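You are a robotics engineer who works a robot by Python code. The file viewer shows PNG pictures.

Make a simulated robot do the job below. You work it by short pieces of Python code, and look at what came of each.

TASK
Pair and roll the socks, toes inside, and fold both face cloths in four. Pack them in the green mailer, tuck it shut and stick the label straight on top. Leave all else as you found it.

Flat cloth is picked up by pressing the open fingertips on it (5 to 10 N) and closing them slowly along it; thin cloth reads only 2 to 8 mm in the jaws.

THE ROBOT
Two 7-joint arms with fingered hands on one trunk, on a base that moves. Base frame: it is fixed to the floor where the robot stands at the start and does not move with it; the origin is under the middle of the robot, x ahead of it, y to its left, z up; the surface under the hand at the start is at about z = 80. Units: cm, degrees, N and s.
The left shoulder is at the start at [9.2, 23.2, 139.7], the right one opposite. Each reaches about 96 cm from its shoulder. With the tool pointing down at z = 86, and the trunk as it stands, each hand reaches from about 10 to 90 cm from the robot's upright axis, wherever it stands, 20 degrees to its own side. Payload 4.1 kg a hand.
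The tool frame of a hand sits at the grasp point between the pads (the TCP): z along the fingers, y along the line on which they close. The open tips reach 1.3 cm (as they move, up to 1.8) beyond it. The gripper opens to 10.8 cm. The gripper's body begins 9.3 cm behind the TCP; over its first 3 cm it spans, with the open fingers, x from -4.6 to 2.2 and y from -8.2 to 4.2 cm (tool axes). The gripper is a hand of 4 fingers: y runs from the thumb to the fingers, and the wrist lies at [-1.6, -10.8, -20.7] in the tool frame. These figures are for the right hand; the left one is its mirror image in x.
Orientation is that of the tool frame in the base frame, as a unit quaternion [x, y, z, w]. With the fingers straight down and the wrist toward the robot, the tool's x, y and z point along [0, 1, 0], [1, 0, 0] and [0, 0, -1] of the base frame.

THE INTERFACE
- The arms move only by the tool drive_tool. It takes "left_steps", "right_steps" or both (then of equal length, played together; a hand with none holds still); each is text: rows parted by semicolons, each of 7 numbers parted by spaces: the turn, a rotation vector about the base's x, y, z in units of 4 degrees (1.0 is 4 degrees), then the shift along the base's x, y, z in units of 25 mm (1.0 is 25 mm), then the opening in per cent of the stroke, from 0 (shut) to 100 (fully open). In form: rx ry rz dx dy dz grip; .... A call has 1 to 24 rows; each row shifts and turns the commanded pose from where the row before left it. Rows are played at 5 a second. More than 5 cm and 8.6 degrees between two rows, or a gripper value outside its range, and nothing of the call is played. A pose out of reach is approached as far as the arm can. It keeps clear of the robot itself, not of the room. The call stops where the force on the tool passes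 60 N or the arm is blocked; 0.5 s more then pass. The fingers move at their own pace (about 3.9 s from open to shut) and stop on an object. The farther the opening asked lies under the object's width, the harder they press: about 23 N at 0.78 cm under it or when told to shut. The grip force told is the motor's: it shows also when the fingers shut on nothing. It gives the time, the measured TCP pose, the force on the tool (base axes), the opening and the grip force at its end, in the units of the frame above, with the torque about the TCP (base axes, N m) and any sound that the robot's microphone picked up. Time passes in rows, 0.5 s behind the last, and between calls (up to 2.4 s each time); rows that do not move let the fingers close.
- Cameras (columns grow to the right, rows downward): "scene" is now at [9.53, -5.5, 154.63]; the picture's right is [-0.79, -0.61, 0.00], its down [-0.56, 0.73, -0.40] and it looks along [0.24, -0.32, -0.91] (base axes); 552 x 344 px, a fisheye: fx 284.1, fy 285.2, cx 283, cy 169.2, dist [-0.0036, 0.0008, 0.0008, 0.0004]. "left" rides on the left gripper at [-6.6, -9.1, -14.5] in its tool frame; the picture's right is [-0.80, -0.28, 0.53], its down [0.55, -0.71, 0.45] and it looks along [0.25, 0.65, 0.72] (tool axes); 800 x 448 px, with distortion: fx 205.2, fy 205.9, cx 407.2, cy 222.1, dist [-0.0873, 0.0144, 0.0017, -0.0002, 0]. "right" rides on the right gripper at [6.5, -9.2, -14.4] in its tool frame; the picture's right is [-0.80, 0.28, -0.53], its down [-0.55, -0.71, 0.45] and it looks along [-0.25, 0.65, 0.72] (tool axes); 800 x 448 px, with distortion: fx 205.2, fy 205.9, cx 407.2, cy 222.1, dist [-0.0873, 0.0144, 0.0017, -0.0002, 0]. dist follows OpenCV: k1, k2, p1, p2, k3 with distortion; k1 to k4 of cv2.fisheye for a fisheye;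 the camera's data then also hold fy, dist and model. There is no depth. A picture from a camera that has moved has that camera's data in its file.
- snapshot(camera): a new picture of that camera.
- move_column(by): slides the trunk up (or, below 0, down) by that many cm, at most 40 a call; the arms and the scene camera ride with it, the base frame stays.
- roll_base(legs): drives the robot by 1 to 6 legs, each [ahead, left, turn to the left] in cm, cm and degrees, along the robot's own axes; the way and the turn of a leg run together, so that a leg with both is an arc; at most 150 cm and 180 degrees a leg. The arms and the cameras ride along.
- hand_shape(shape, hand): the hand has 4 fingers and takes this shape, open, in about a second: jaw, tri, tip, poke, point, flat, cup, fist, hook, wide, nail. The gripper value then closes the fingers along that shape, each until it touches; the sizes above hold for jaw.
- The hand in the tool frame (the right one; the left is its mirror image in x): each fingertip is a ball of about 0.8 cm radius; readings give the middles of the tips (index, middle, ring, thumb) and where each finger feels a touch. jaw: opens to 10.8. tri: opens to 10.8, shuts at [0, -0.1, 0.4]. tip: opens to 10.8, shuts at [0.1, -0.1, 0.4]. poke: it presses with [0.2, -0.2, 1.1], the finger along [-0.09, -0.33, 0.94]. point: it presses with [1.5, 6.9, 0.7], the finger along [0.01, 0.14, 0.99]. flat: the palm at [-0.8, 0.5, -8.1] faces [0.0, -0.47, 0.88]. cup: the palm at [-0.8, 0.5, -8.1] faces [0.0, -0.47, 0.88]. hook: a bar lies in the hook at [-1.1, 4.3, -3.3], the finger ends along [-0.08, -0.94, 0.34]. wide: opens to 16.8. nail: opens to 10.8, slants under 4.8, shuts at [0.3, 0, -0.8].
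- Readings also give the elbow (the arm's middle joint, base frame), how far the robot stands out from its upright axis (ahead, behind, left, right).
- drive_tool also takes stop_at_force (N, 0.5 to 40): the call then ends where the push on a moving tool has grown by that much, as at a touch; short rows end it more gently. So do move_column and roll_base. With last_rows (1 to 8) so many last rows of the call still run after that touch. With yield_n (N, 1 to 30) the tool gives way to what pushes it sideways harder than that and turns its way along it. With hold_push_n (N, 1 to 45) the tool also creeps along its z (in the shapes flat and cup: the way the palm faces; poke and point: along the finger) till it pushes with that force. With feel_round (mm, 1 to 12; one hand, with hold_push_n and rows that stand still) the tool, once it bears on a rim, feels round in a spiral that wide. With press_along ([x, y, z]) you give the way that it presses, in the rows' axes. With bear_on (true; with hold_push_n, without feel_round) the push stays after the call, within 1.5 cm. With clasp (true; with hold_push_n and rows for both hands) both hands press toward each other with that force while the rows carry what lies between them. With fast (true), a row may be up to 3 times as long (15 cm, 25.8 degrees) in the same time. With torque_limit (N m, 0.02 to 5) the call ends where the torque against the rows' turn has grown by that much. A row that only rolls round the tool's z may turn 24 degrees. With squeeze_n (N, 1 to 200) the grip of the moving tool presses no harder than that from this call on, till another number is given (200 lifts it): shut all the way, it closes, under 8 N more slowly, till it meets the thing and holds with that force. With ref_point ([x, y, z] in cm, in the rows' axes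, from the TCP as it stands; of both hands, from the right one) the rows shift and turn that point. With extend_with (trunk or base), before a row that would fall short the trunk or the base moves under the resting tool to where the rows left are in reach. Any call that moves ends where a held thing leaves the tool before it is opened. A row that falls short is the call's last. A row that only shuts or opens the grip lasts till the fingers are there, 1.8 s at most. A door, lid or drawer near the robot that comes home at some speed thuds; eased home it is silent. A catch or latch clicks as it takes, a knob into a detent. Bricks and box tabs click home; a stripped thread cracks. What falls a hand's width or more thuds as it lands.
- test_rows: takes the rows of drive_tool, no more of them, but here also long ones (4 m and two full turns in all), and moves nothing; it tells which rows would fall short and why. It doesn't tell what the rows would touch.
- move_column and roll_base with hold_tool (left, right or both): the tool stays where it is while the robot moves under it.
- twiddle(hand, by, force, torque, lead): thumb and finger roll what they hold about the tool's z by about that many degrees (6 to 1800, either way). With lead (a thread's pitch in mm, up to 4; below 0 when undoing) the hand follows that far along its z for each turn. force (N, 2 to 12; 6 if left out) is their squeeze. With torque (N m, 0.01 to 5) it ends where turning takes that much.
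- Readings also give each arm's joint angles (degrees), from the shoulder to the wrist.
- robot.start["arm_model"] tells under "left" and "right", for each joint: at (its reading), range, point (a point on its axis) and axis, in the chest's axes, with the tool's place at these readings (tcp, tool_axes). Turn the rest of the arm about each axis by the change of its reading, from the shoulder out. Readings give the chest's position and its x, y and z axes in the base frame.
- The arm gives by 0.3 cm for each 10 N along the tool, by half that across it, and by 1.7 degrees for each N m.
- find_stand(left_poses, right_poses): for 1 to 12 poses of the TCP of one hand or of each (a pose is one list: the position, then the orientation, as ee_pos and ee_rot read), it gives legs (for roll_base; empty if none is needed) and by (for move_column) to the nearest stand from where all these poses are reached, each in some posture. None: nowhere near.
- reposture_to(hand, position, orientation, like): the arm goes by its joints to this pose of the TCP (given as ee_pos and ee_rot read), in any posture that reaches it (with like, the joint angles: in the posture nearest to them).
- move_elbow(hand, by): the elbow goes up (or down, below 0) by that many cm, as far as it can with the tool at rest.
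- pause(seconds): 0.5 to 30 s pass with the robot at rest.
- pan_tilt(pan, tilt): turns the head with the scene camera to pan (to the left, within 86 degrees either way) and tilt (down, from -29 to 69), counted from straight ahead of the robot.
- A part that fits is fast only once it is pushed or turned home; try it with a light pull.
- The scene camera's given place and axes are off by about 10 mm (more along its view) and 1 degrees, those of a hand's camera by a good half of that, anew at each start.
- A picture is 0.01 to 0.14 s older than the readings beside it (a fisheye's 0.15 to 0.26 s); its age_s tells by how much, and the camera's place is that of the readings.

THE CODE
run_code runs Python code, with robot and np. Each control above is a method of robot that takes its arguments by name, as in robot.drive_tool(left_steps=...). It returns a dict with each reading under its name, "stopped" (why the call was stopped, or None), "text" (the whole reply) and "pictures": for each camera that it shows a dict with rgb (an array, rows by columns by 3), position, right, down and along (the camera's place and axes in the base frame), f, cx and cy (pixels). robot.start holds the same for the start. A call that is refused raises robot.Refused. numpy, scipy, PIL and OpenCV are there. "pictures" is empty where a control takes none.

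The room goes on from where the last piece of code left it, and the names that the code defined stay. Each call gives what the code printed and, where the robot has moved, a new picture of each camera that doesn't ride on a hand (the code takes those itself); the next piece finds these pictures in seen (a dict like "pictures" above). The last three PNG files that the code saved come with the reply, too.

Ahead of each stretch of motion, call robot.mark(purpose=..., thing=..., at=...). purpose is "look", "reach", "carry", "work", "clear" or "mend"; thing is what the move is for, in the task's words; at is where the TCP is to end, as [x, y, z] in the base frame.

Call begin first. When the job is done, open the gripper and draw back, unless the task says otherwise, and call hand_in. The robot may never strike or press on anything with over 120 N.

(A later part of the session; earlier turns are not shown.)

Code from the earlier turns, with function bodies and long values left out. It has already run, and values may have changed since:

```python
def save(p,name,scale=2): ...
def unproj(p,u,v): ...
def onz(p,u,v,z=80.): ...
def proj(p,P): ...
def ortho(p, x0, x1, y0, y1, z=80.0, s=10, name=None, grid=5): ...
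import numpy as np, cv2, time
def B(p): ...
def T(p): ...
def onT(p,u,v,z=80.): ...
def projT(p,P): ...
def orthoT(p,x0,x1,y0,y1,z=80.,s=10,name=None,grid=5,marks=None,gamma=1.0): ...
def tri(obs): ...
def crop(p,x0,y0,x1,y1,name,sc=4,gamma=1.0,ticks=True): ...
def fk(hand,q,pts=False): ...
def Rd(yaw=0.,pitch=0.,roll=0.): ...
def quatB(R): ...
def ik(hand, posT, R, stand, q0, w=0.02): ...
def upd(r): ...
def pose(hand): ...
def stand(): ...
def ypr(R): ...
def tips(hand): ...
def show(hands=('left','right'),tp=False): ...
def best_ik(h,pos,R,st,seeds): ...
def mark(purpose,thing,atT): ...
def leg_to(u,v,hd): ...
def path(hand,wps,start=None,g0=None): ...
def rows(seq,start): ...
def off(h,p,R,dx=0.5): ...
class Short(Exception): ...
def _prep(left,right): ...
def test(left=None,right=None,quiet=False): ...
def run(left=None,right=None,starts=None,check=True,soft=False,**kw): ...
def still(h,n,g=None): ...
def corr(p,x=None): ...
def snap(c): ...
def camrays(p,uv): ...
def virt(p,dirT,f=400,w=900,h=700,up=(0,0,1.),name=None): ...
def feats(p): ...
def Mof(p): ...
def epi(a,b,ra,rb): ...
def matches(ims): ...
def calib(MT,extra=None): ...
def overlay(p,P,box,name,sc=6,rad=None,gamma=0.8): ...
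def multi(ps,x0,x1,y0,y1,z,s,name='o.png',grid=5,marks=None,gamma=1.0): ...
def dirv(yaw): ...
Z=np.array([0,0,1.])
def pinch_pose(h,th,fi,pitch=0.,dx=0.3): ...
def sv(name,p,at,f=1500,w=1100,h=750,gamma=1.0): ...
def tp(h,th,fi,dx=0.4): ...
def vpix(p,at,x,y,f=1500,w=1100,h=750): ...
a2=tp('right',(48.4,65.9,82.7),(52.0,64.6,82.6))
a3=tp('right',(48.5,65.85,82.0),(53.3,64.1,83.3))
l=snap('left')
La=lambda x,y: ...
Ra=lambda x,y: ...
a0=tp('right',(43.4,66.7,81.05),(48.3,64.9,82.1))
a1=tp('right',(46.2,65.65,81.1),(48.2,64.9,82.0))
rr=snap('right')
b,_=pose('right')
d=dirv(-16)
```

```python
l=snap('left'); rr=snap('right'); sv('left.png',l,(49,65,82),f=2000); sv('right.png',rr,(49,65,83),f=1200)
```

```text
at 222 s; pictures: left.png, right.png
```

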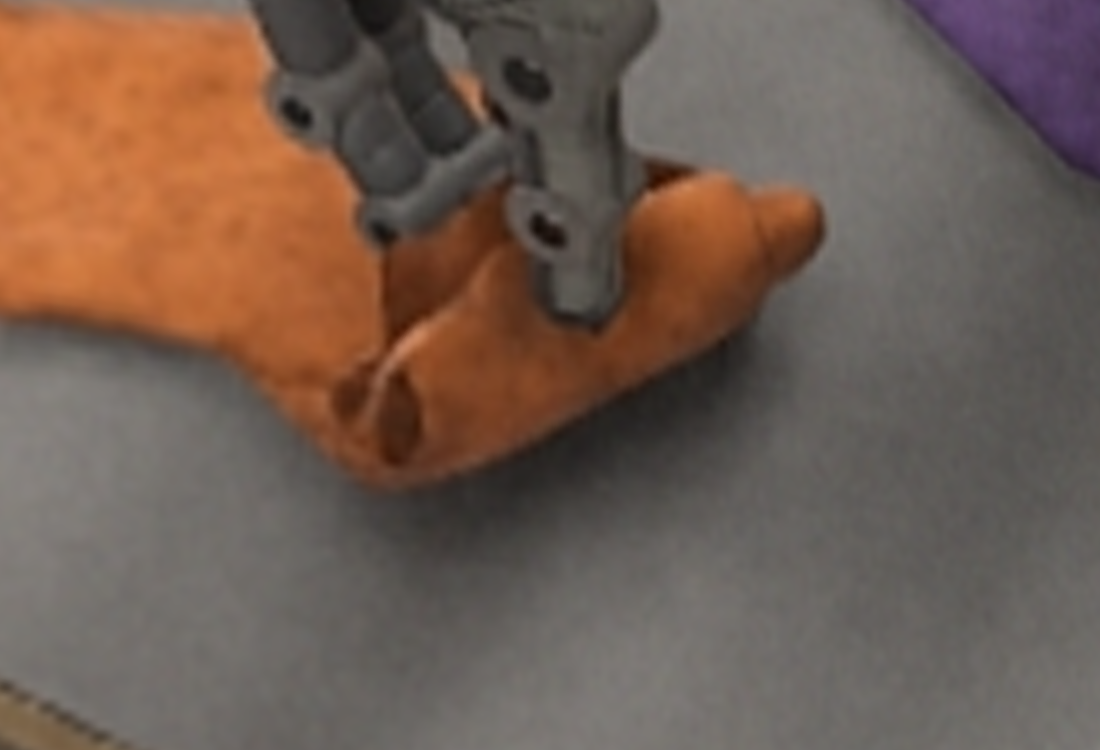

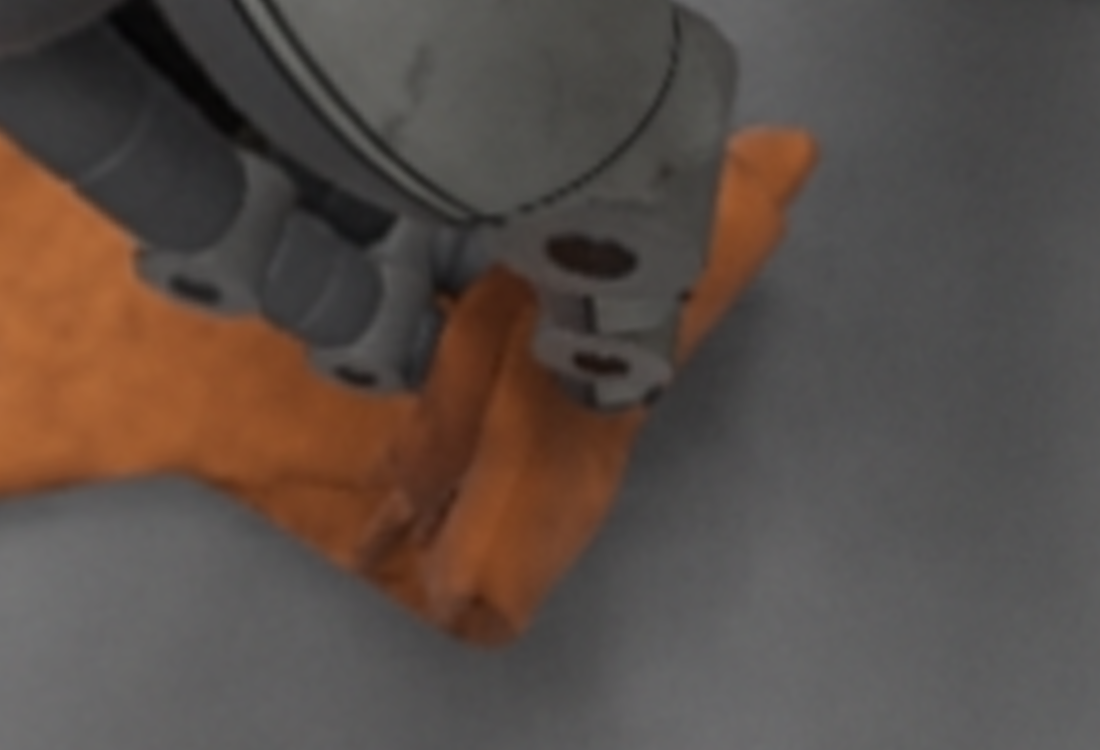

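```python
run(None,path('right',[(b+4.3*d+3.6*Z,Rd(-11,-40),0,4),(b+6.3*d+1.9*Z,Rd(-6,-54),0,4)],g0=0),soft=True); show(['right'],tp=True)
l=snap('left'); rr=snap('right'); sv('left.png',l,(52,64,81),f=2000); sv('right.png',rr,(52,64,82),f=1200)
```

```text
t 224.5 stopped None stand [ -0.6   51.28   0.1  130.89]
  right [53.3  63.95 83.84] ypr [ -5.9 -54.   -0.1] F [ 0.4  1.4 -0.9] w 0.0 gf 22.9 q [ 63.  -1. -67.  52.  74. -88.  66.]
    tips [[53.17, 64.83, 83.29], [53.0, 63.14, 83.22], [52.94, 61.22, 83.79], [52.29, 64.15, 84.52]]
   * right joints allow a turn about the tool's z of: [20.0, -70.0]
at 225 s; pictures: scene, left.png, right.png
```

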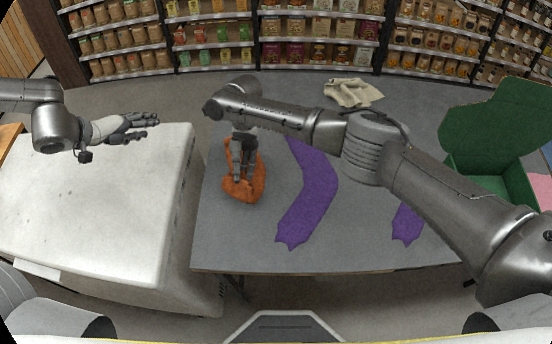

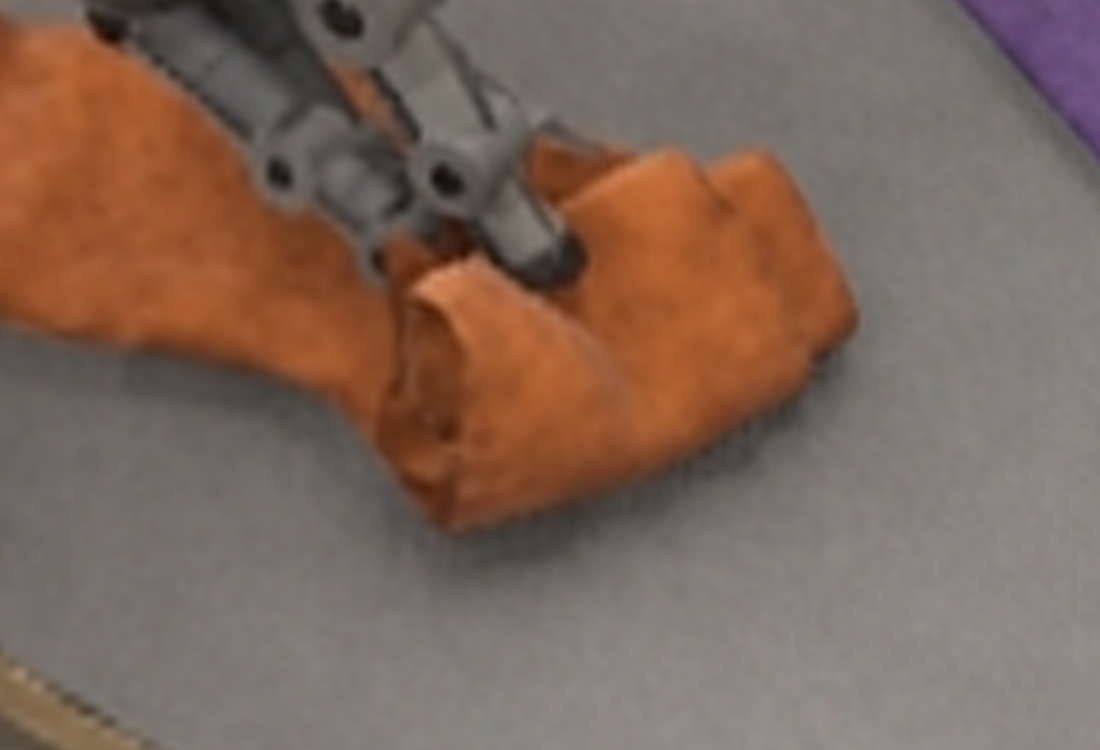

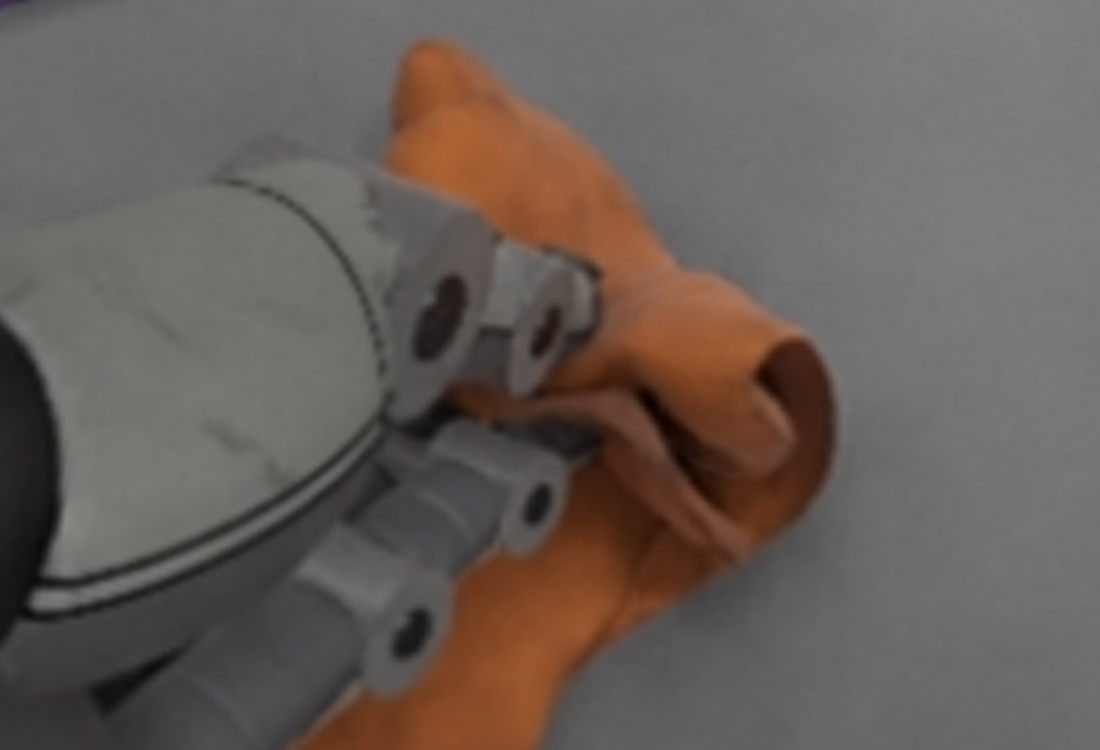

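```python
a1=tp('right',(53.0,63.7,84.1),(55.0,63.5,82.8)); a2=tp('right',(53.5,63.65,83.3),(57.0,63.3,82.8)); a3=tp('right',(53.6,63.6,82.4),(58.5,63.1,83.6))
for a_ in (a1,a2,a3): print(a_[0],ypr(a_[1]),a_[2])
run(None,path('right',[(*a1,5),(*a2,5),(*a3,4)])); show(['right'],tp=True)
mark('clear','orange socks',a3[0]+5*Z)
run(None,path('right',[(a3[0]+5*Z-0.8*d,a3[1],a3[2],4)]))
l=snap('left'); rr=snap('right'); sv('left.png',l,(52,64,81),f=2000); sv('right.png',rr,(52,64,82),f=1200)
multi((l,rr),44,76,54,76,82.5,30,grid=1)
```

```text
[54.24 63.98 83.76] [ -5.71 -32.89   0.  ] 8.738350377010772
[55.34 63.87 83.42] [-5.71 -8.09  0.  ] 19.47051652498244
[56.   63.76 83.36] [-5.83 13.69  0.  ] 33.514043909765064
t 228.0 stopped None stand [ -0.68  51.28   0.1  131.02]
  right [55.9  63.76 83.41] ypr [-5.6 13.6  0.1] F [-0.7 -0.3  0.7] w 3.7 gf 0.0 q [ 55.   7. -95.  86.   4. -89. 113.]
    tips [[58.62, 64.41, 83.55], [58.46, 62.42, 83.57], [58.17, 60.75, 83.88], [53.34, 63.76, 82.45]]
   * right joints allow a turn about the tool's z of: [60.0, -190.0]
at 230 s; pictures: scene, left.png, right.png, o.png
```

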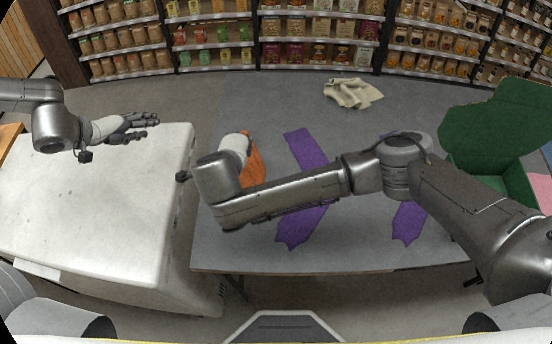

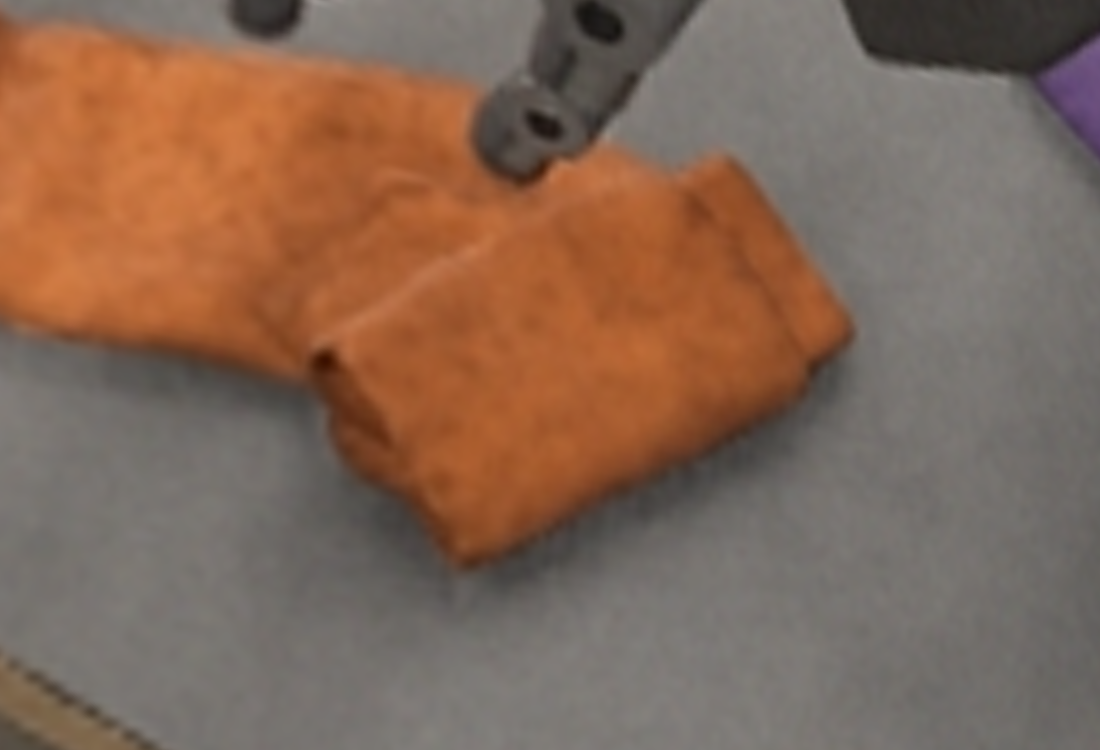

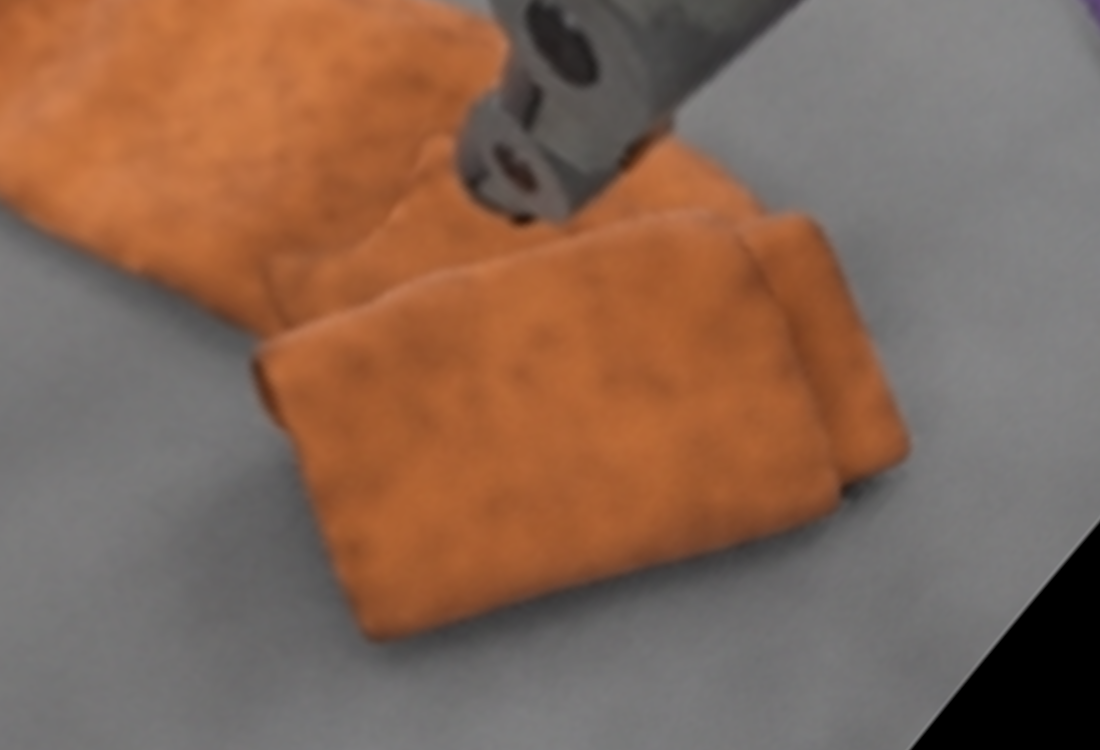

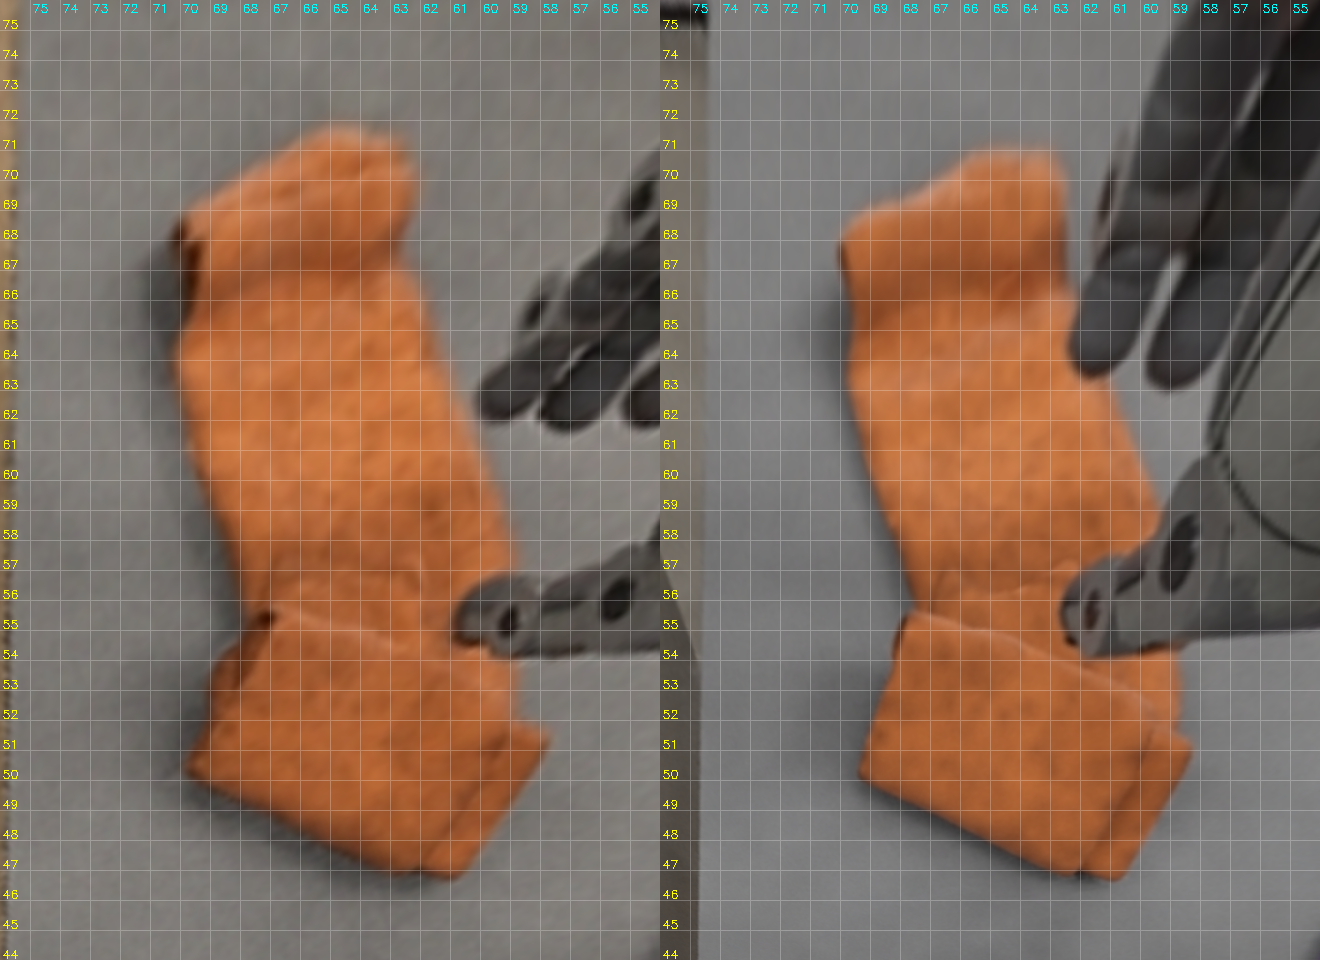

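```python
a0=tp('right',(46.9,65.9,81.05),(51.8,63.95,82.3)); a1=tp('right',(49.7,64.8,81.1),(51.7,64.0,82.15))
mark('reach','orange socks',a0[0])
run(None,path('right',[(a0[0]+4.5*Z,a0[1],a0[2],5),(*a0,4)]))
mark('work','orange socks',[56,64.5,84])
run(None,path('right',[(*a1,8),(None,None,0,2)])); show(['right'],tp=True)
rr=snap('right'); sv('a.png',rr,(51,65,82),f=1200)
b,_=pose('right'); b2=b+[-4,0,0]; e=np.array([56.0,64.9,84.1])
run(None,path('right',[(b2+0.8*Z,Rd(-20,16),0,4),(b2+[0.5,-0.2,2.4],Rd(-15,2),0,3),(b2+[2.6,-0.6,4.4],Rd(-5,-20),0,4),(b2+[6.5,-0.5,4.3],Rd(8,-40),0,5),(e,Rd(18,-54),0,4)]),soft=True); show(['right'],tp=True)
l=snap('left'); rr=snap('right'); sv('left.png',l,(54,64,81),f=2000); sv('right.png',rr,(54,64,82),f=1200)
```

```text
t 235.5 stopped None stand [ -0.7   51.31   0.1  130.99]
  right [50.68 64.8  82.01] ypr [-21.9  26.2   0.2] F [-1.7  1.   0.5] w 0.82 gf 23.1 q [  54.   -6. -105.   76.    5. -109.  131.]
    tips [[52.08, 65.2, 82.1], [51.54, 63.49, 82.14], [50.29, 62.0, 82.19], [50.26, 65.14, 81.69]]
   * left_mean force: [0.16, 0.95, -1.35]
   * right_mean force: [-0.97, 1.79, 0.47]
   * right joints allow a turn about the tool's z of: [20.0, -170.0]
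TEST(20 of 20 rows): right hand would fall short: row 20 (row 20: the arm is stretched; short by 1.0 cm and 4.0 degrees; the last pose is in reach with the trunk moved by -10.0 cm; with extend_with the robot looks for a place from which the rows are in reach)
Traceback (most recent call last):
  File "code61", line 9, in <module>
    run(None,path('right',[(b2+0.8*Z,Rd(-20,16),0,4),(b2+[0.5,-0.2,2.4],Rd(-15,2),0,3),(b2+[2.6,-0.6,4.4],Rd(-5,-20),0,4),(b2+[6.5,-0.5,4.3],Rd(8,-40),0,5),(e,Rd(18,-54),0,4)]),soft=True); show(['right'],tp=True)
    ~~~^^^^^^^^^^^^^^^^^^^^^^^^^^^^^^^^^^^^^^^^^^^^^^^^^^^^^^^^^^^^^^^^^^^^^^^^^^^^^^^^^^^^^^^^^^^^^^^^^^^^^^^^^^^^^^^^^^^^^^^^^^^^^^^^^^^^^^^^^^^^^^^^^^^^^^^^^^^^^^^^^^^^^^^^^^^^^^^^^^^^
Short: test says short; nothing moved
at 236 s; pictures: scene, a.png
```

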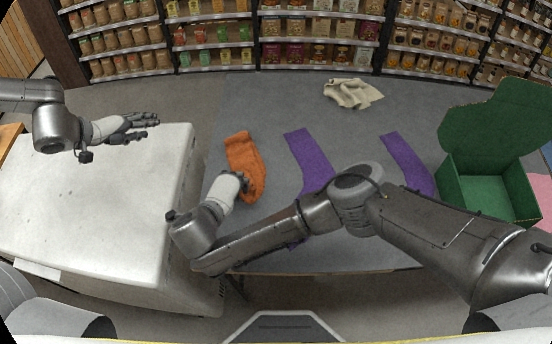

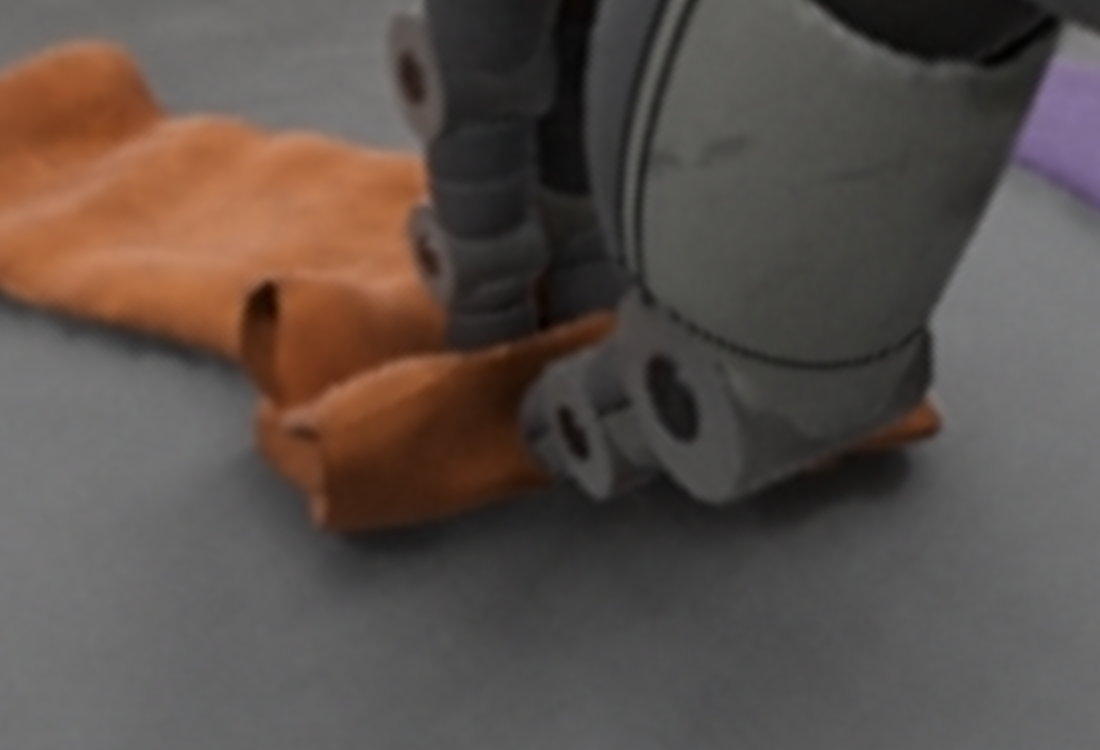

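```python
b,_=pose('right'); b2=b+[-9,-1.0,0]
run(None,path('right',[(b+[-1,0,0.7],Rd(-20,18),0,2),(b2+0.7*Z,Rd(-14,4),0,7)]),soft=True); show(['right'],tp=True)
l=snap('left'); rr=snap('right'); sv('left.png',l,(50,64,81),f=1500); sv('right.png',rr,(45,64,82),f=1000)
multi((l,rr),35,67,54,76,81,30,grid=1)
```

```text
t 237.9 stopped None stand [ -0.69  51.26   0.1  130.82]
  right [41.74 63.86 82.69] ypr [-14.    4.3  -0.1] F [-0.2  1.5 -0.1] w 0.38 gf 23.1 q [  50.    4.  -98.  100.   12. -108.  125.]
    tips [[42.89, 64.74, 82.38], [42.66, 62.73, 82.29], [41.62, 61.03, 82.74], [41.07, 64.14, 82.47]]
   * right joints allow a turn about the tool's z of: [40.0, -190.0]
at 238 s; pictures: scene, left.png, right.png, o.png
```

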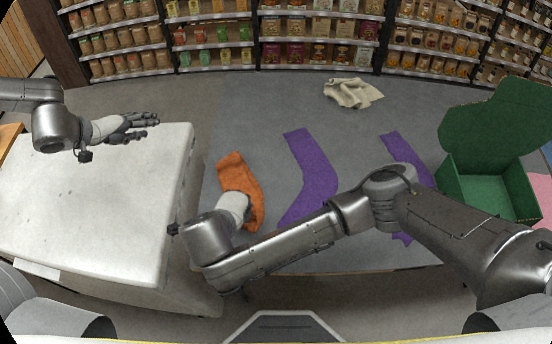

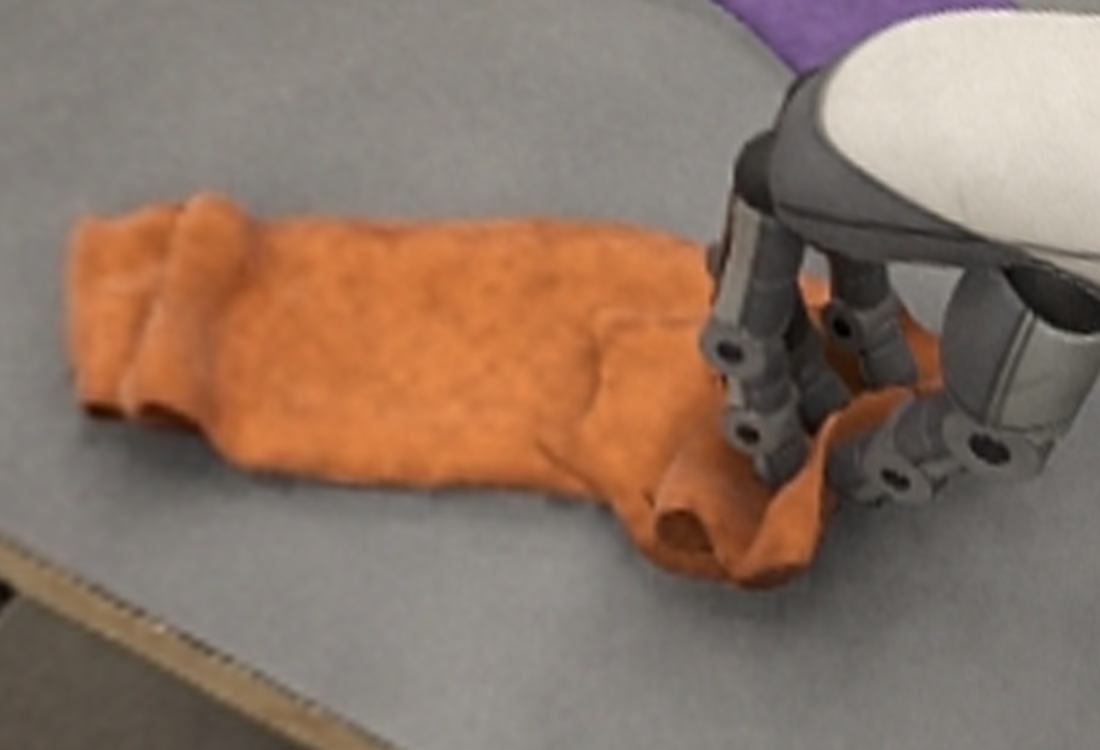

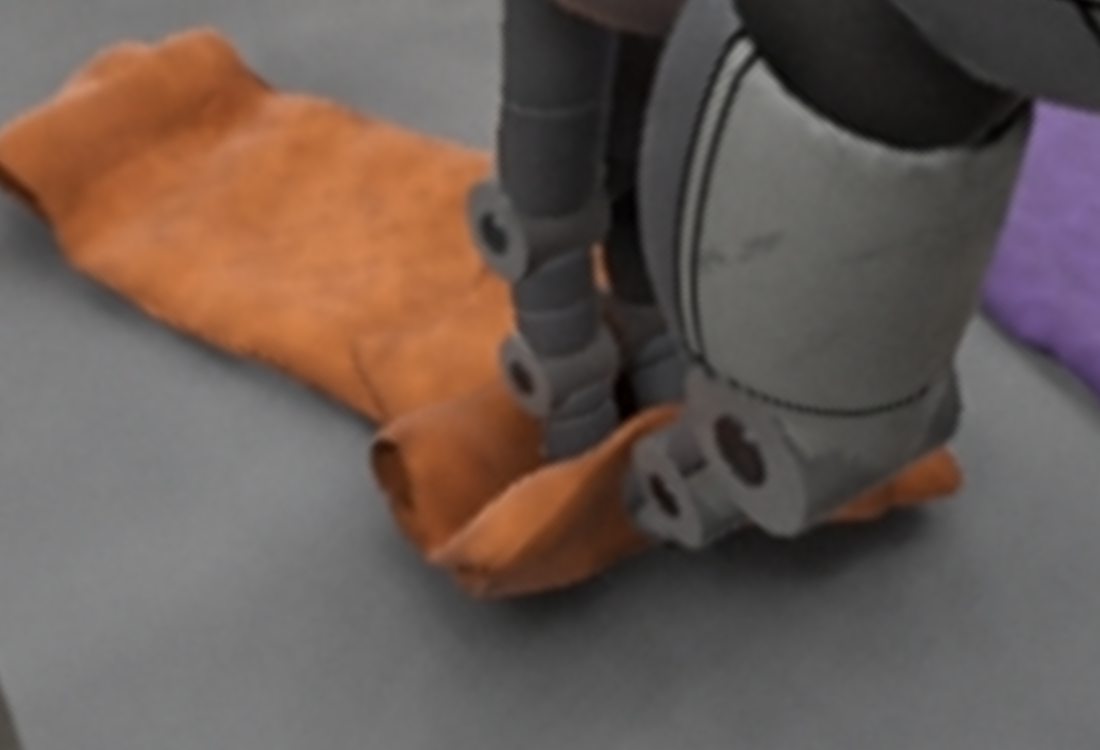

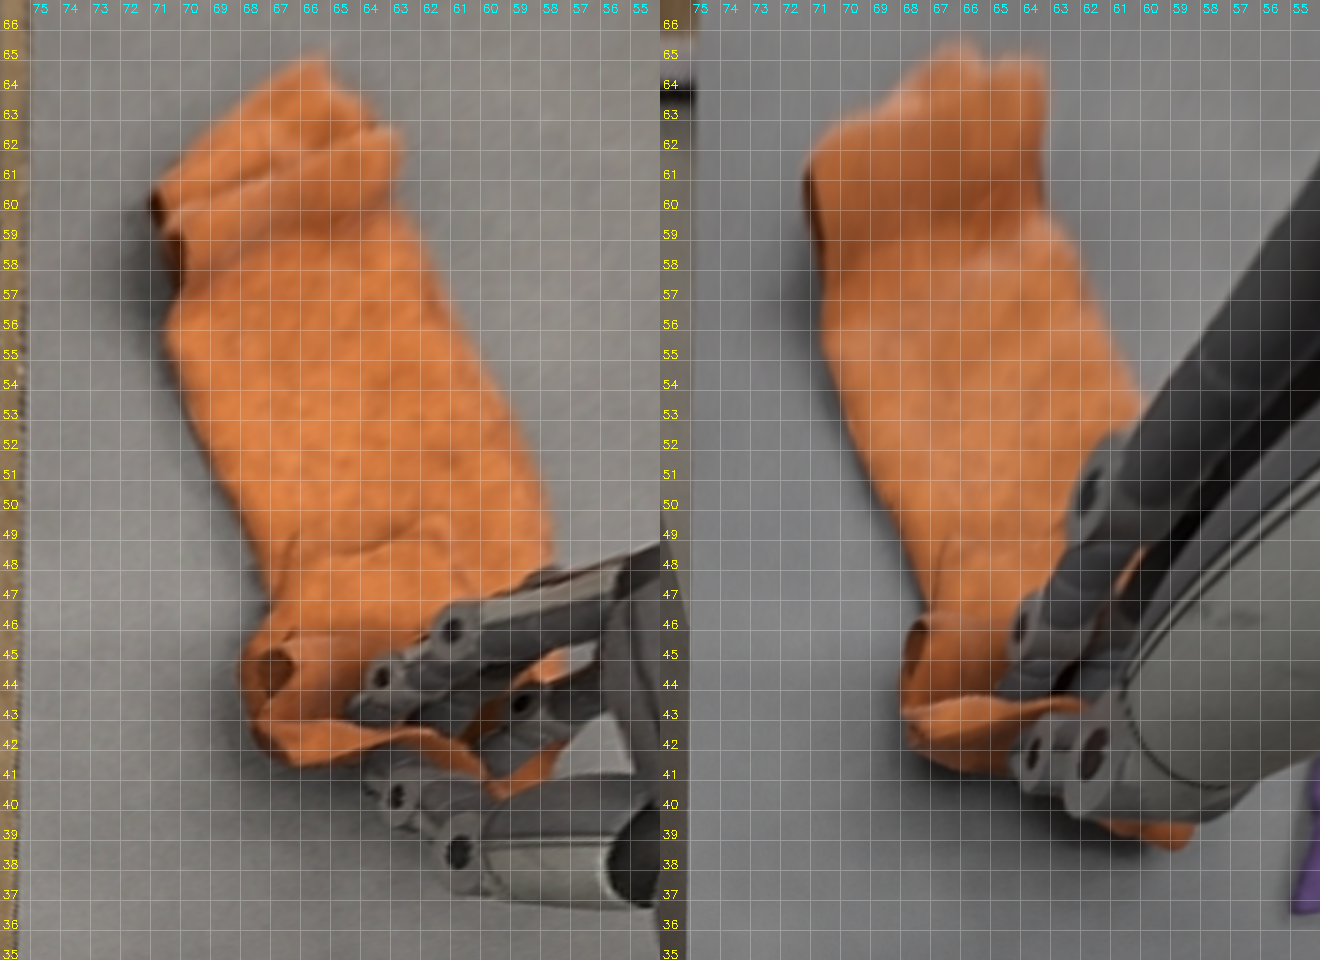

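```python
b2,_=pose('right'); e=np.array([50.0,64.8,84.1])
run(None,path('right',[(b2+[0.7,-0.2,1.8],Rd(-10,-6),0,3),(b2+[2.6,-0.5,3.6],Rd(0,-24),0,4),(b2+[6.0,0,3.5],Rd(14,-42),0,4),(e,Rd(25,-55),0,4)]),soft=True); show(['right'],tp=True)
l=snap('left'); rr=snap('right'); sv('left.png',l,(49,64,81),f=2000); sv('right.png',rr,(49,64,82),f=1200)
```

```text
t 242.3 stopped None stand [ -0.61  51.31   0.1  130.93]
  right [50.03 64.85 84.07] ypr [ 25.1 -55.3  -0.2] F [-1.1  0.9 -1.6] w 0.19 gf 23.6 q [ 70.  -8. -80.  44.  83. -88.  40.]
    tips [[50.05, 65.08, 82.99], [50.64, 63.97, 83.37], [51.25, 62.38, 83.91], [49.54, 64.87, 84.4]]
   * right joints allow a turn about the tool's z of: [10.0, -30.0]
at 244 s; pictures: scene, left.png, right.png
```

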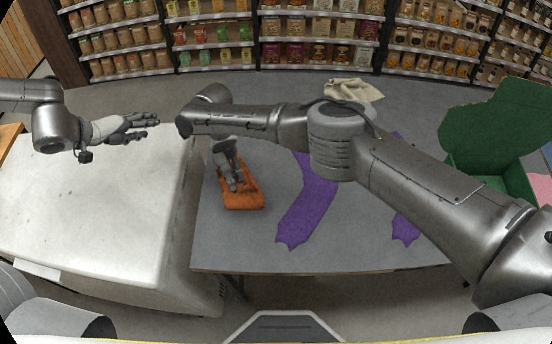

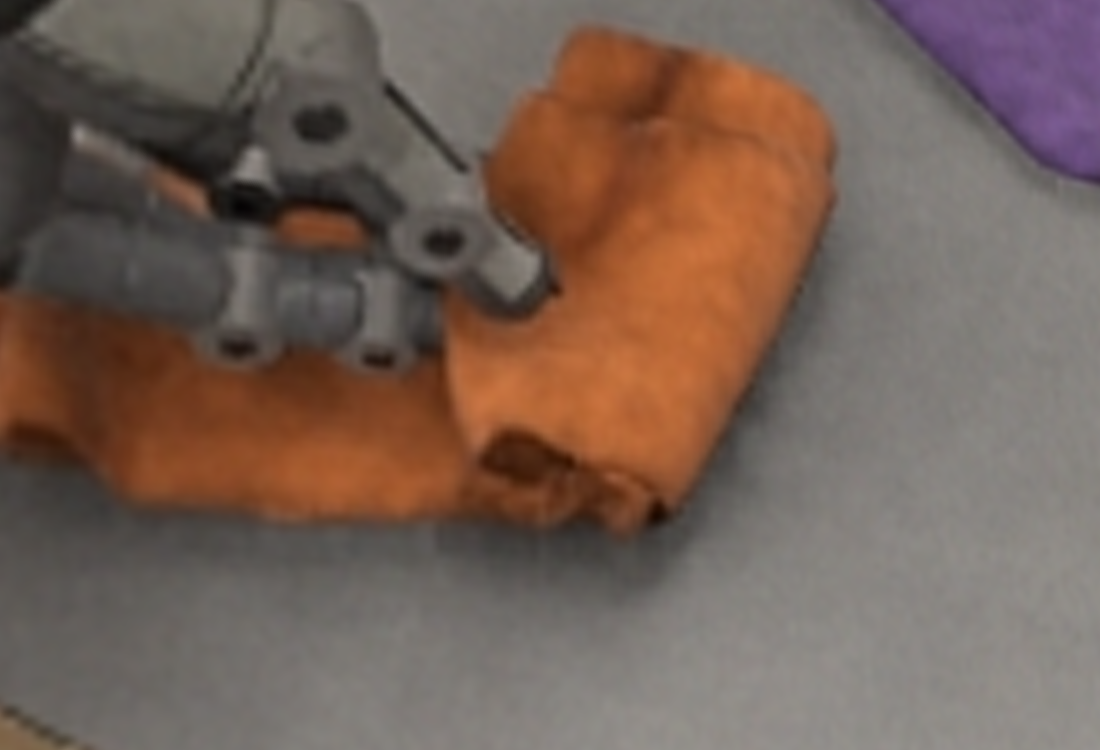

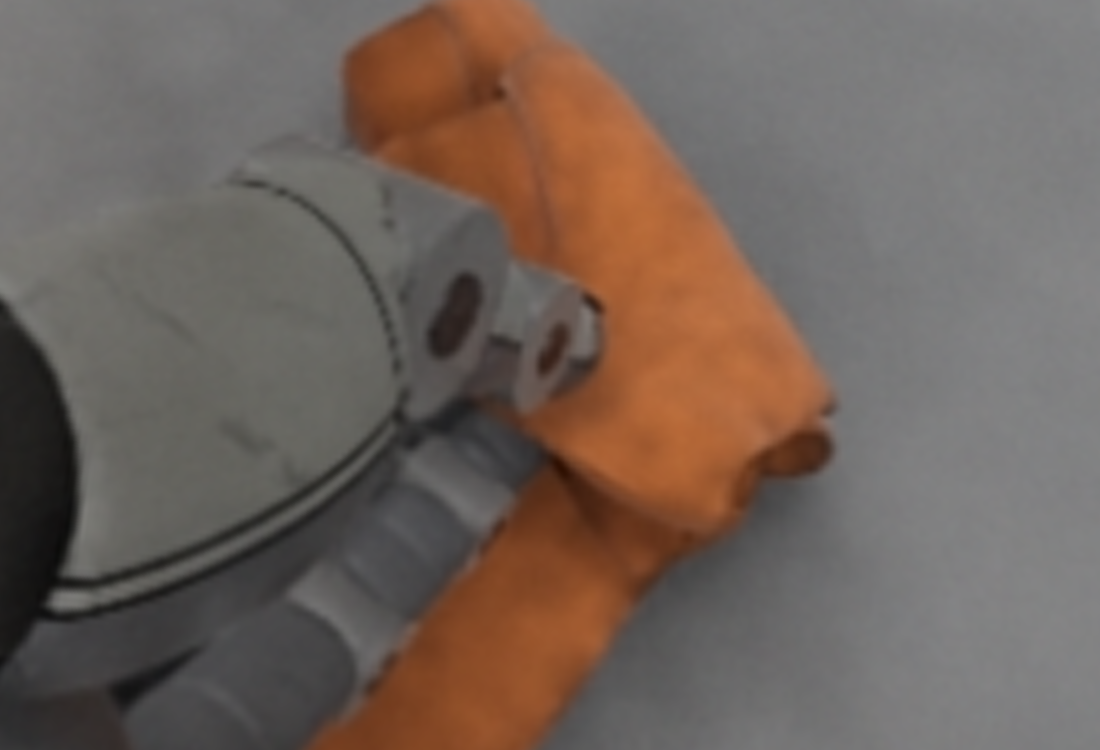

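```python
lib=r'''
def release(h,yw,zt,fw=0.4,up=5.0,zf=82.8):
    t=tips(h)[3].copy(); d=dirv(yw); lat=np.array([-d[1],d[0],0])*(-0.3 if h=='right' else 0.3); t0=np.array([t[0],t[1],0])+lat
    a1=tp(h,t0+0.5*fw*d+(t[2]-0.3*(t[2]-zt))*Z,t0+(0.5*fw+2.2)*d+zf*Z)
    a2=tp(h,t0+0.9*fw*d+(t[2]-0.65*(t[2]-zt))*Z,t0+(fw+3.8)*d+zf*Z)
    a3=tp(h,t0+fw*d+zt*Z,t0+(fw+5.0)*d+(zt+1.0)*Z)
    s=path(h,[(*a1,5),(*a2,5),(*a3,4),(a3[0]+up*Z-0.8*d,a3[1],a3[2],4)])
    return run(**{h:s},soft=True)
'''
open('lib10.py','w').write(lib); exec(lib)
release('right',22,83.0,fw=0.2); show(['right'],tp=True)
l=snap('left'); rr=snap('right'); sv('left.png',l,(54,65,81),f=1700); sv('right.png',rr,(52,64,82),f=1000)
multi((l,rr),40,70,54,76,82.5,30,grid=1)
```

```text
t 249.4 stopped None stand [ -0.63  51.25   0.1  130.87]
  right [51.16 65.67 88.9 ] ypr [22.  11.3  0.2] F [-0.3  1.3 -1.6] w 3.74 gf 0.0 q [ 62.  17. -98. 105.   6. -76. 100.]
    tips [[53.25, 67.5, 89.04], [53.93, 65.8, 88.98], [54.69, 64.02, 89.32], [48.88, 64.52, 88.1]]
   * right joints allow a turn about the tool's z of: [90.0, -160.0]
at 249 s; pictures: scene, left.png, right.png, o.png
```

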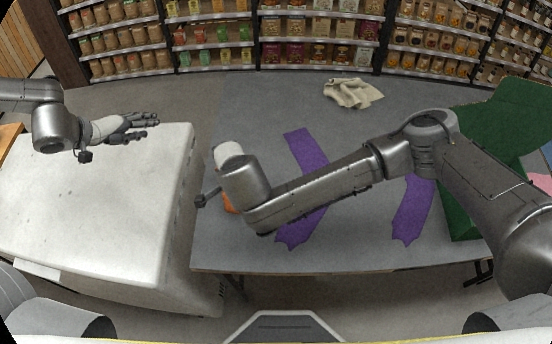

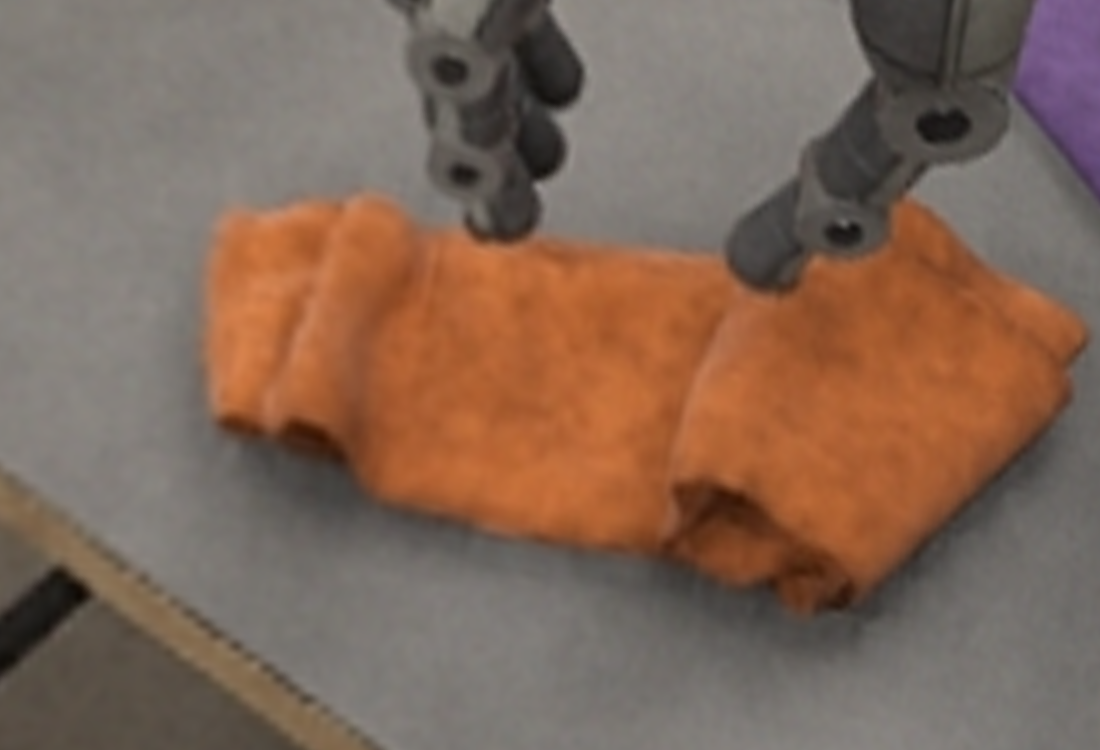

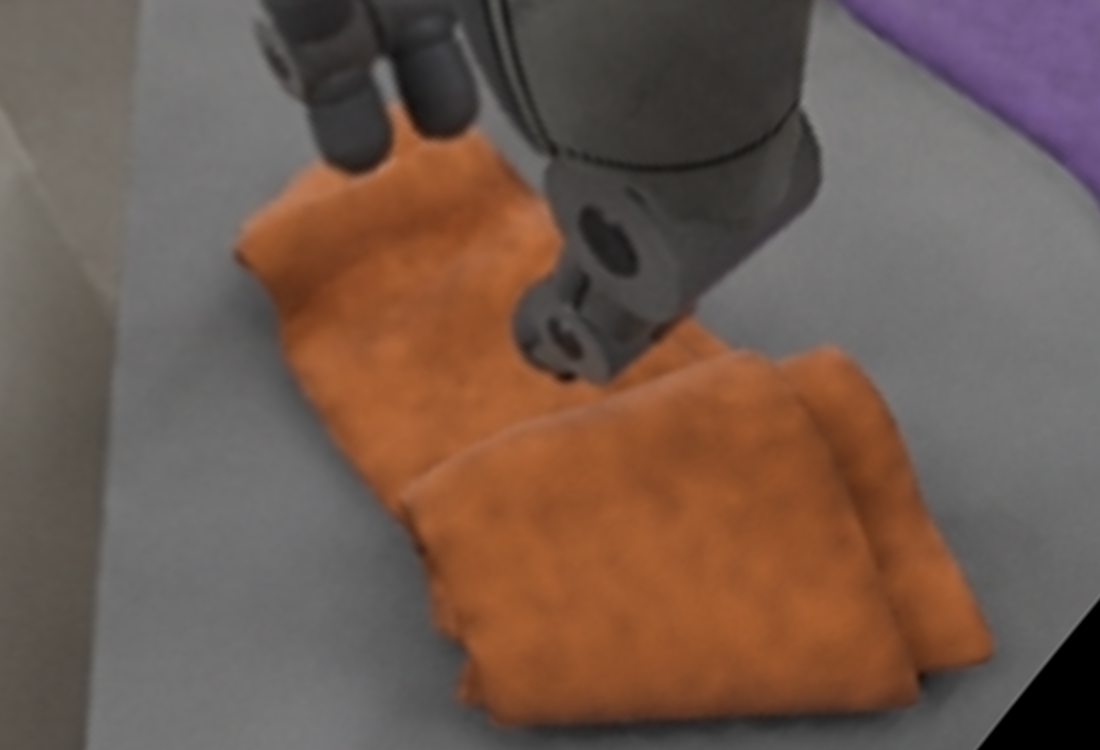

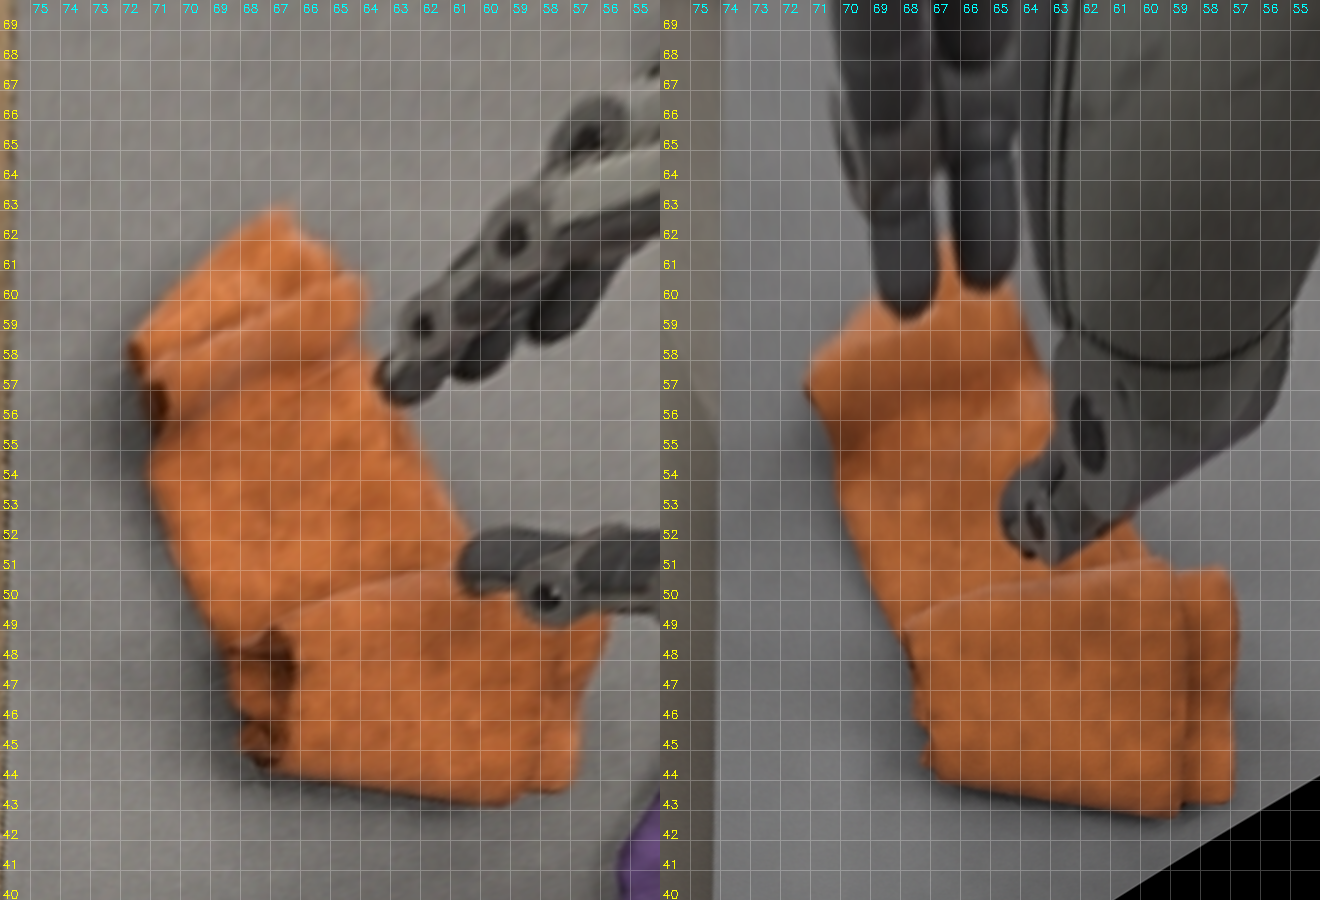

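```python
a0=tp('right',(42.1,62.6,81.05),(47.9,62.5,82.6)); a1=tp('right',(45.6,62.55,81.1),(47.8,62.5,82.3))
mark('reach','orange socks',a0[0])
run(None,path('right',[(a0[0]+4.5*Z,a0[1],a0[2],6),(*a0,4)]))
mark('work','orange socks',[49,63.5,84.5])
run(None,path('right',[(*a1,9),(None,None,0,2)])); show(['right'],tp=True)
b,_=pose('right'); b2=b+[-6,-2.5,0.7]
run(None,path('right',[(b+[-1,-0.4,0.7],Rd(1,18),0,2),(b2,Rd(8,4),0,5)]),soft=True); show(['right'],tp=True)
l=snap('left'); rr=snap('right'); sv('left.png',l,(48,62,81),f=1500)
multi((l,rr),33,63,52,74,81.5,30,grid=1)
```

```text
t 255.1 stopped None stand [ -0.73  51.26   0.1  130.95]
  right [46.51 62.93 82.06] ypr [-1.5 28.2  0.1] F [-1.9 -0.8  1.2] w 1.54 gf 22.4 q [  49.    5. -109.   91.  -14. -102.  121.]
    tips [[48.26, 63.73, 82.53], [48.2, 61.91, 82.54], [47.63, 60.01, 82.6], [45.88, 63.18, 81.71]]
   * left_mean force: [-0.76, 0.55, -0.72]
   * right_mean force: [-2.26, 0.06, 1.08]
   * right joints allow a turn about the tool's z of: [50.0, -180.0]
t 257.0 stopped None stand [ -0.7   51.24   0.1  130.91]
  right [40.53 60.47 82.81] ypr [ 7.9  4.3 -0.1] F [-1.1  0.7  0.1] w 1.31 gf 23.1 q [  50.   15. -103.  112.    3.  -95.  110.]
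    tips [[41.97, 61.54, 82.47], [42.3, 59.81, 82.52], [42.05, 57.88, 82.85], [39.71, 60.47, 82.58]]
   * right joints allow a turn about the tool's z of: [30.0, -190.0]
at 259 s; pictures: scene, left.png, o.png
```

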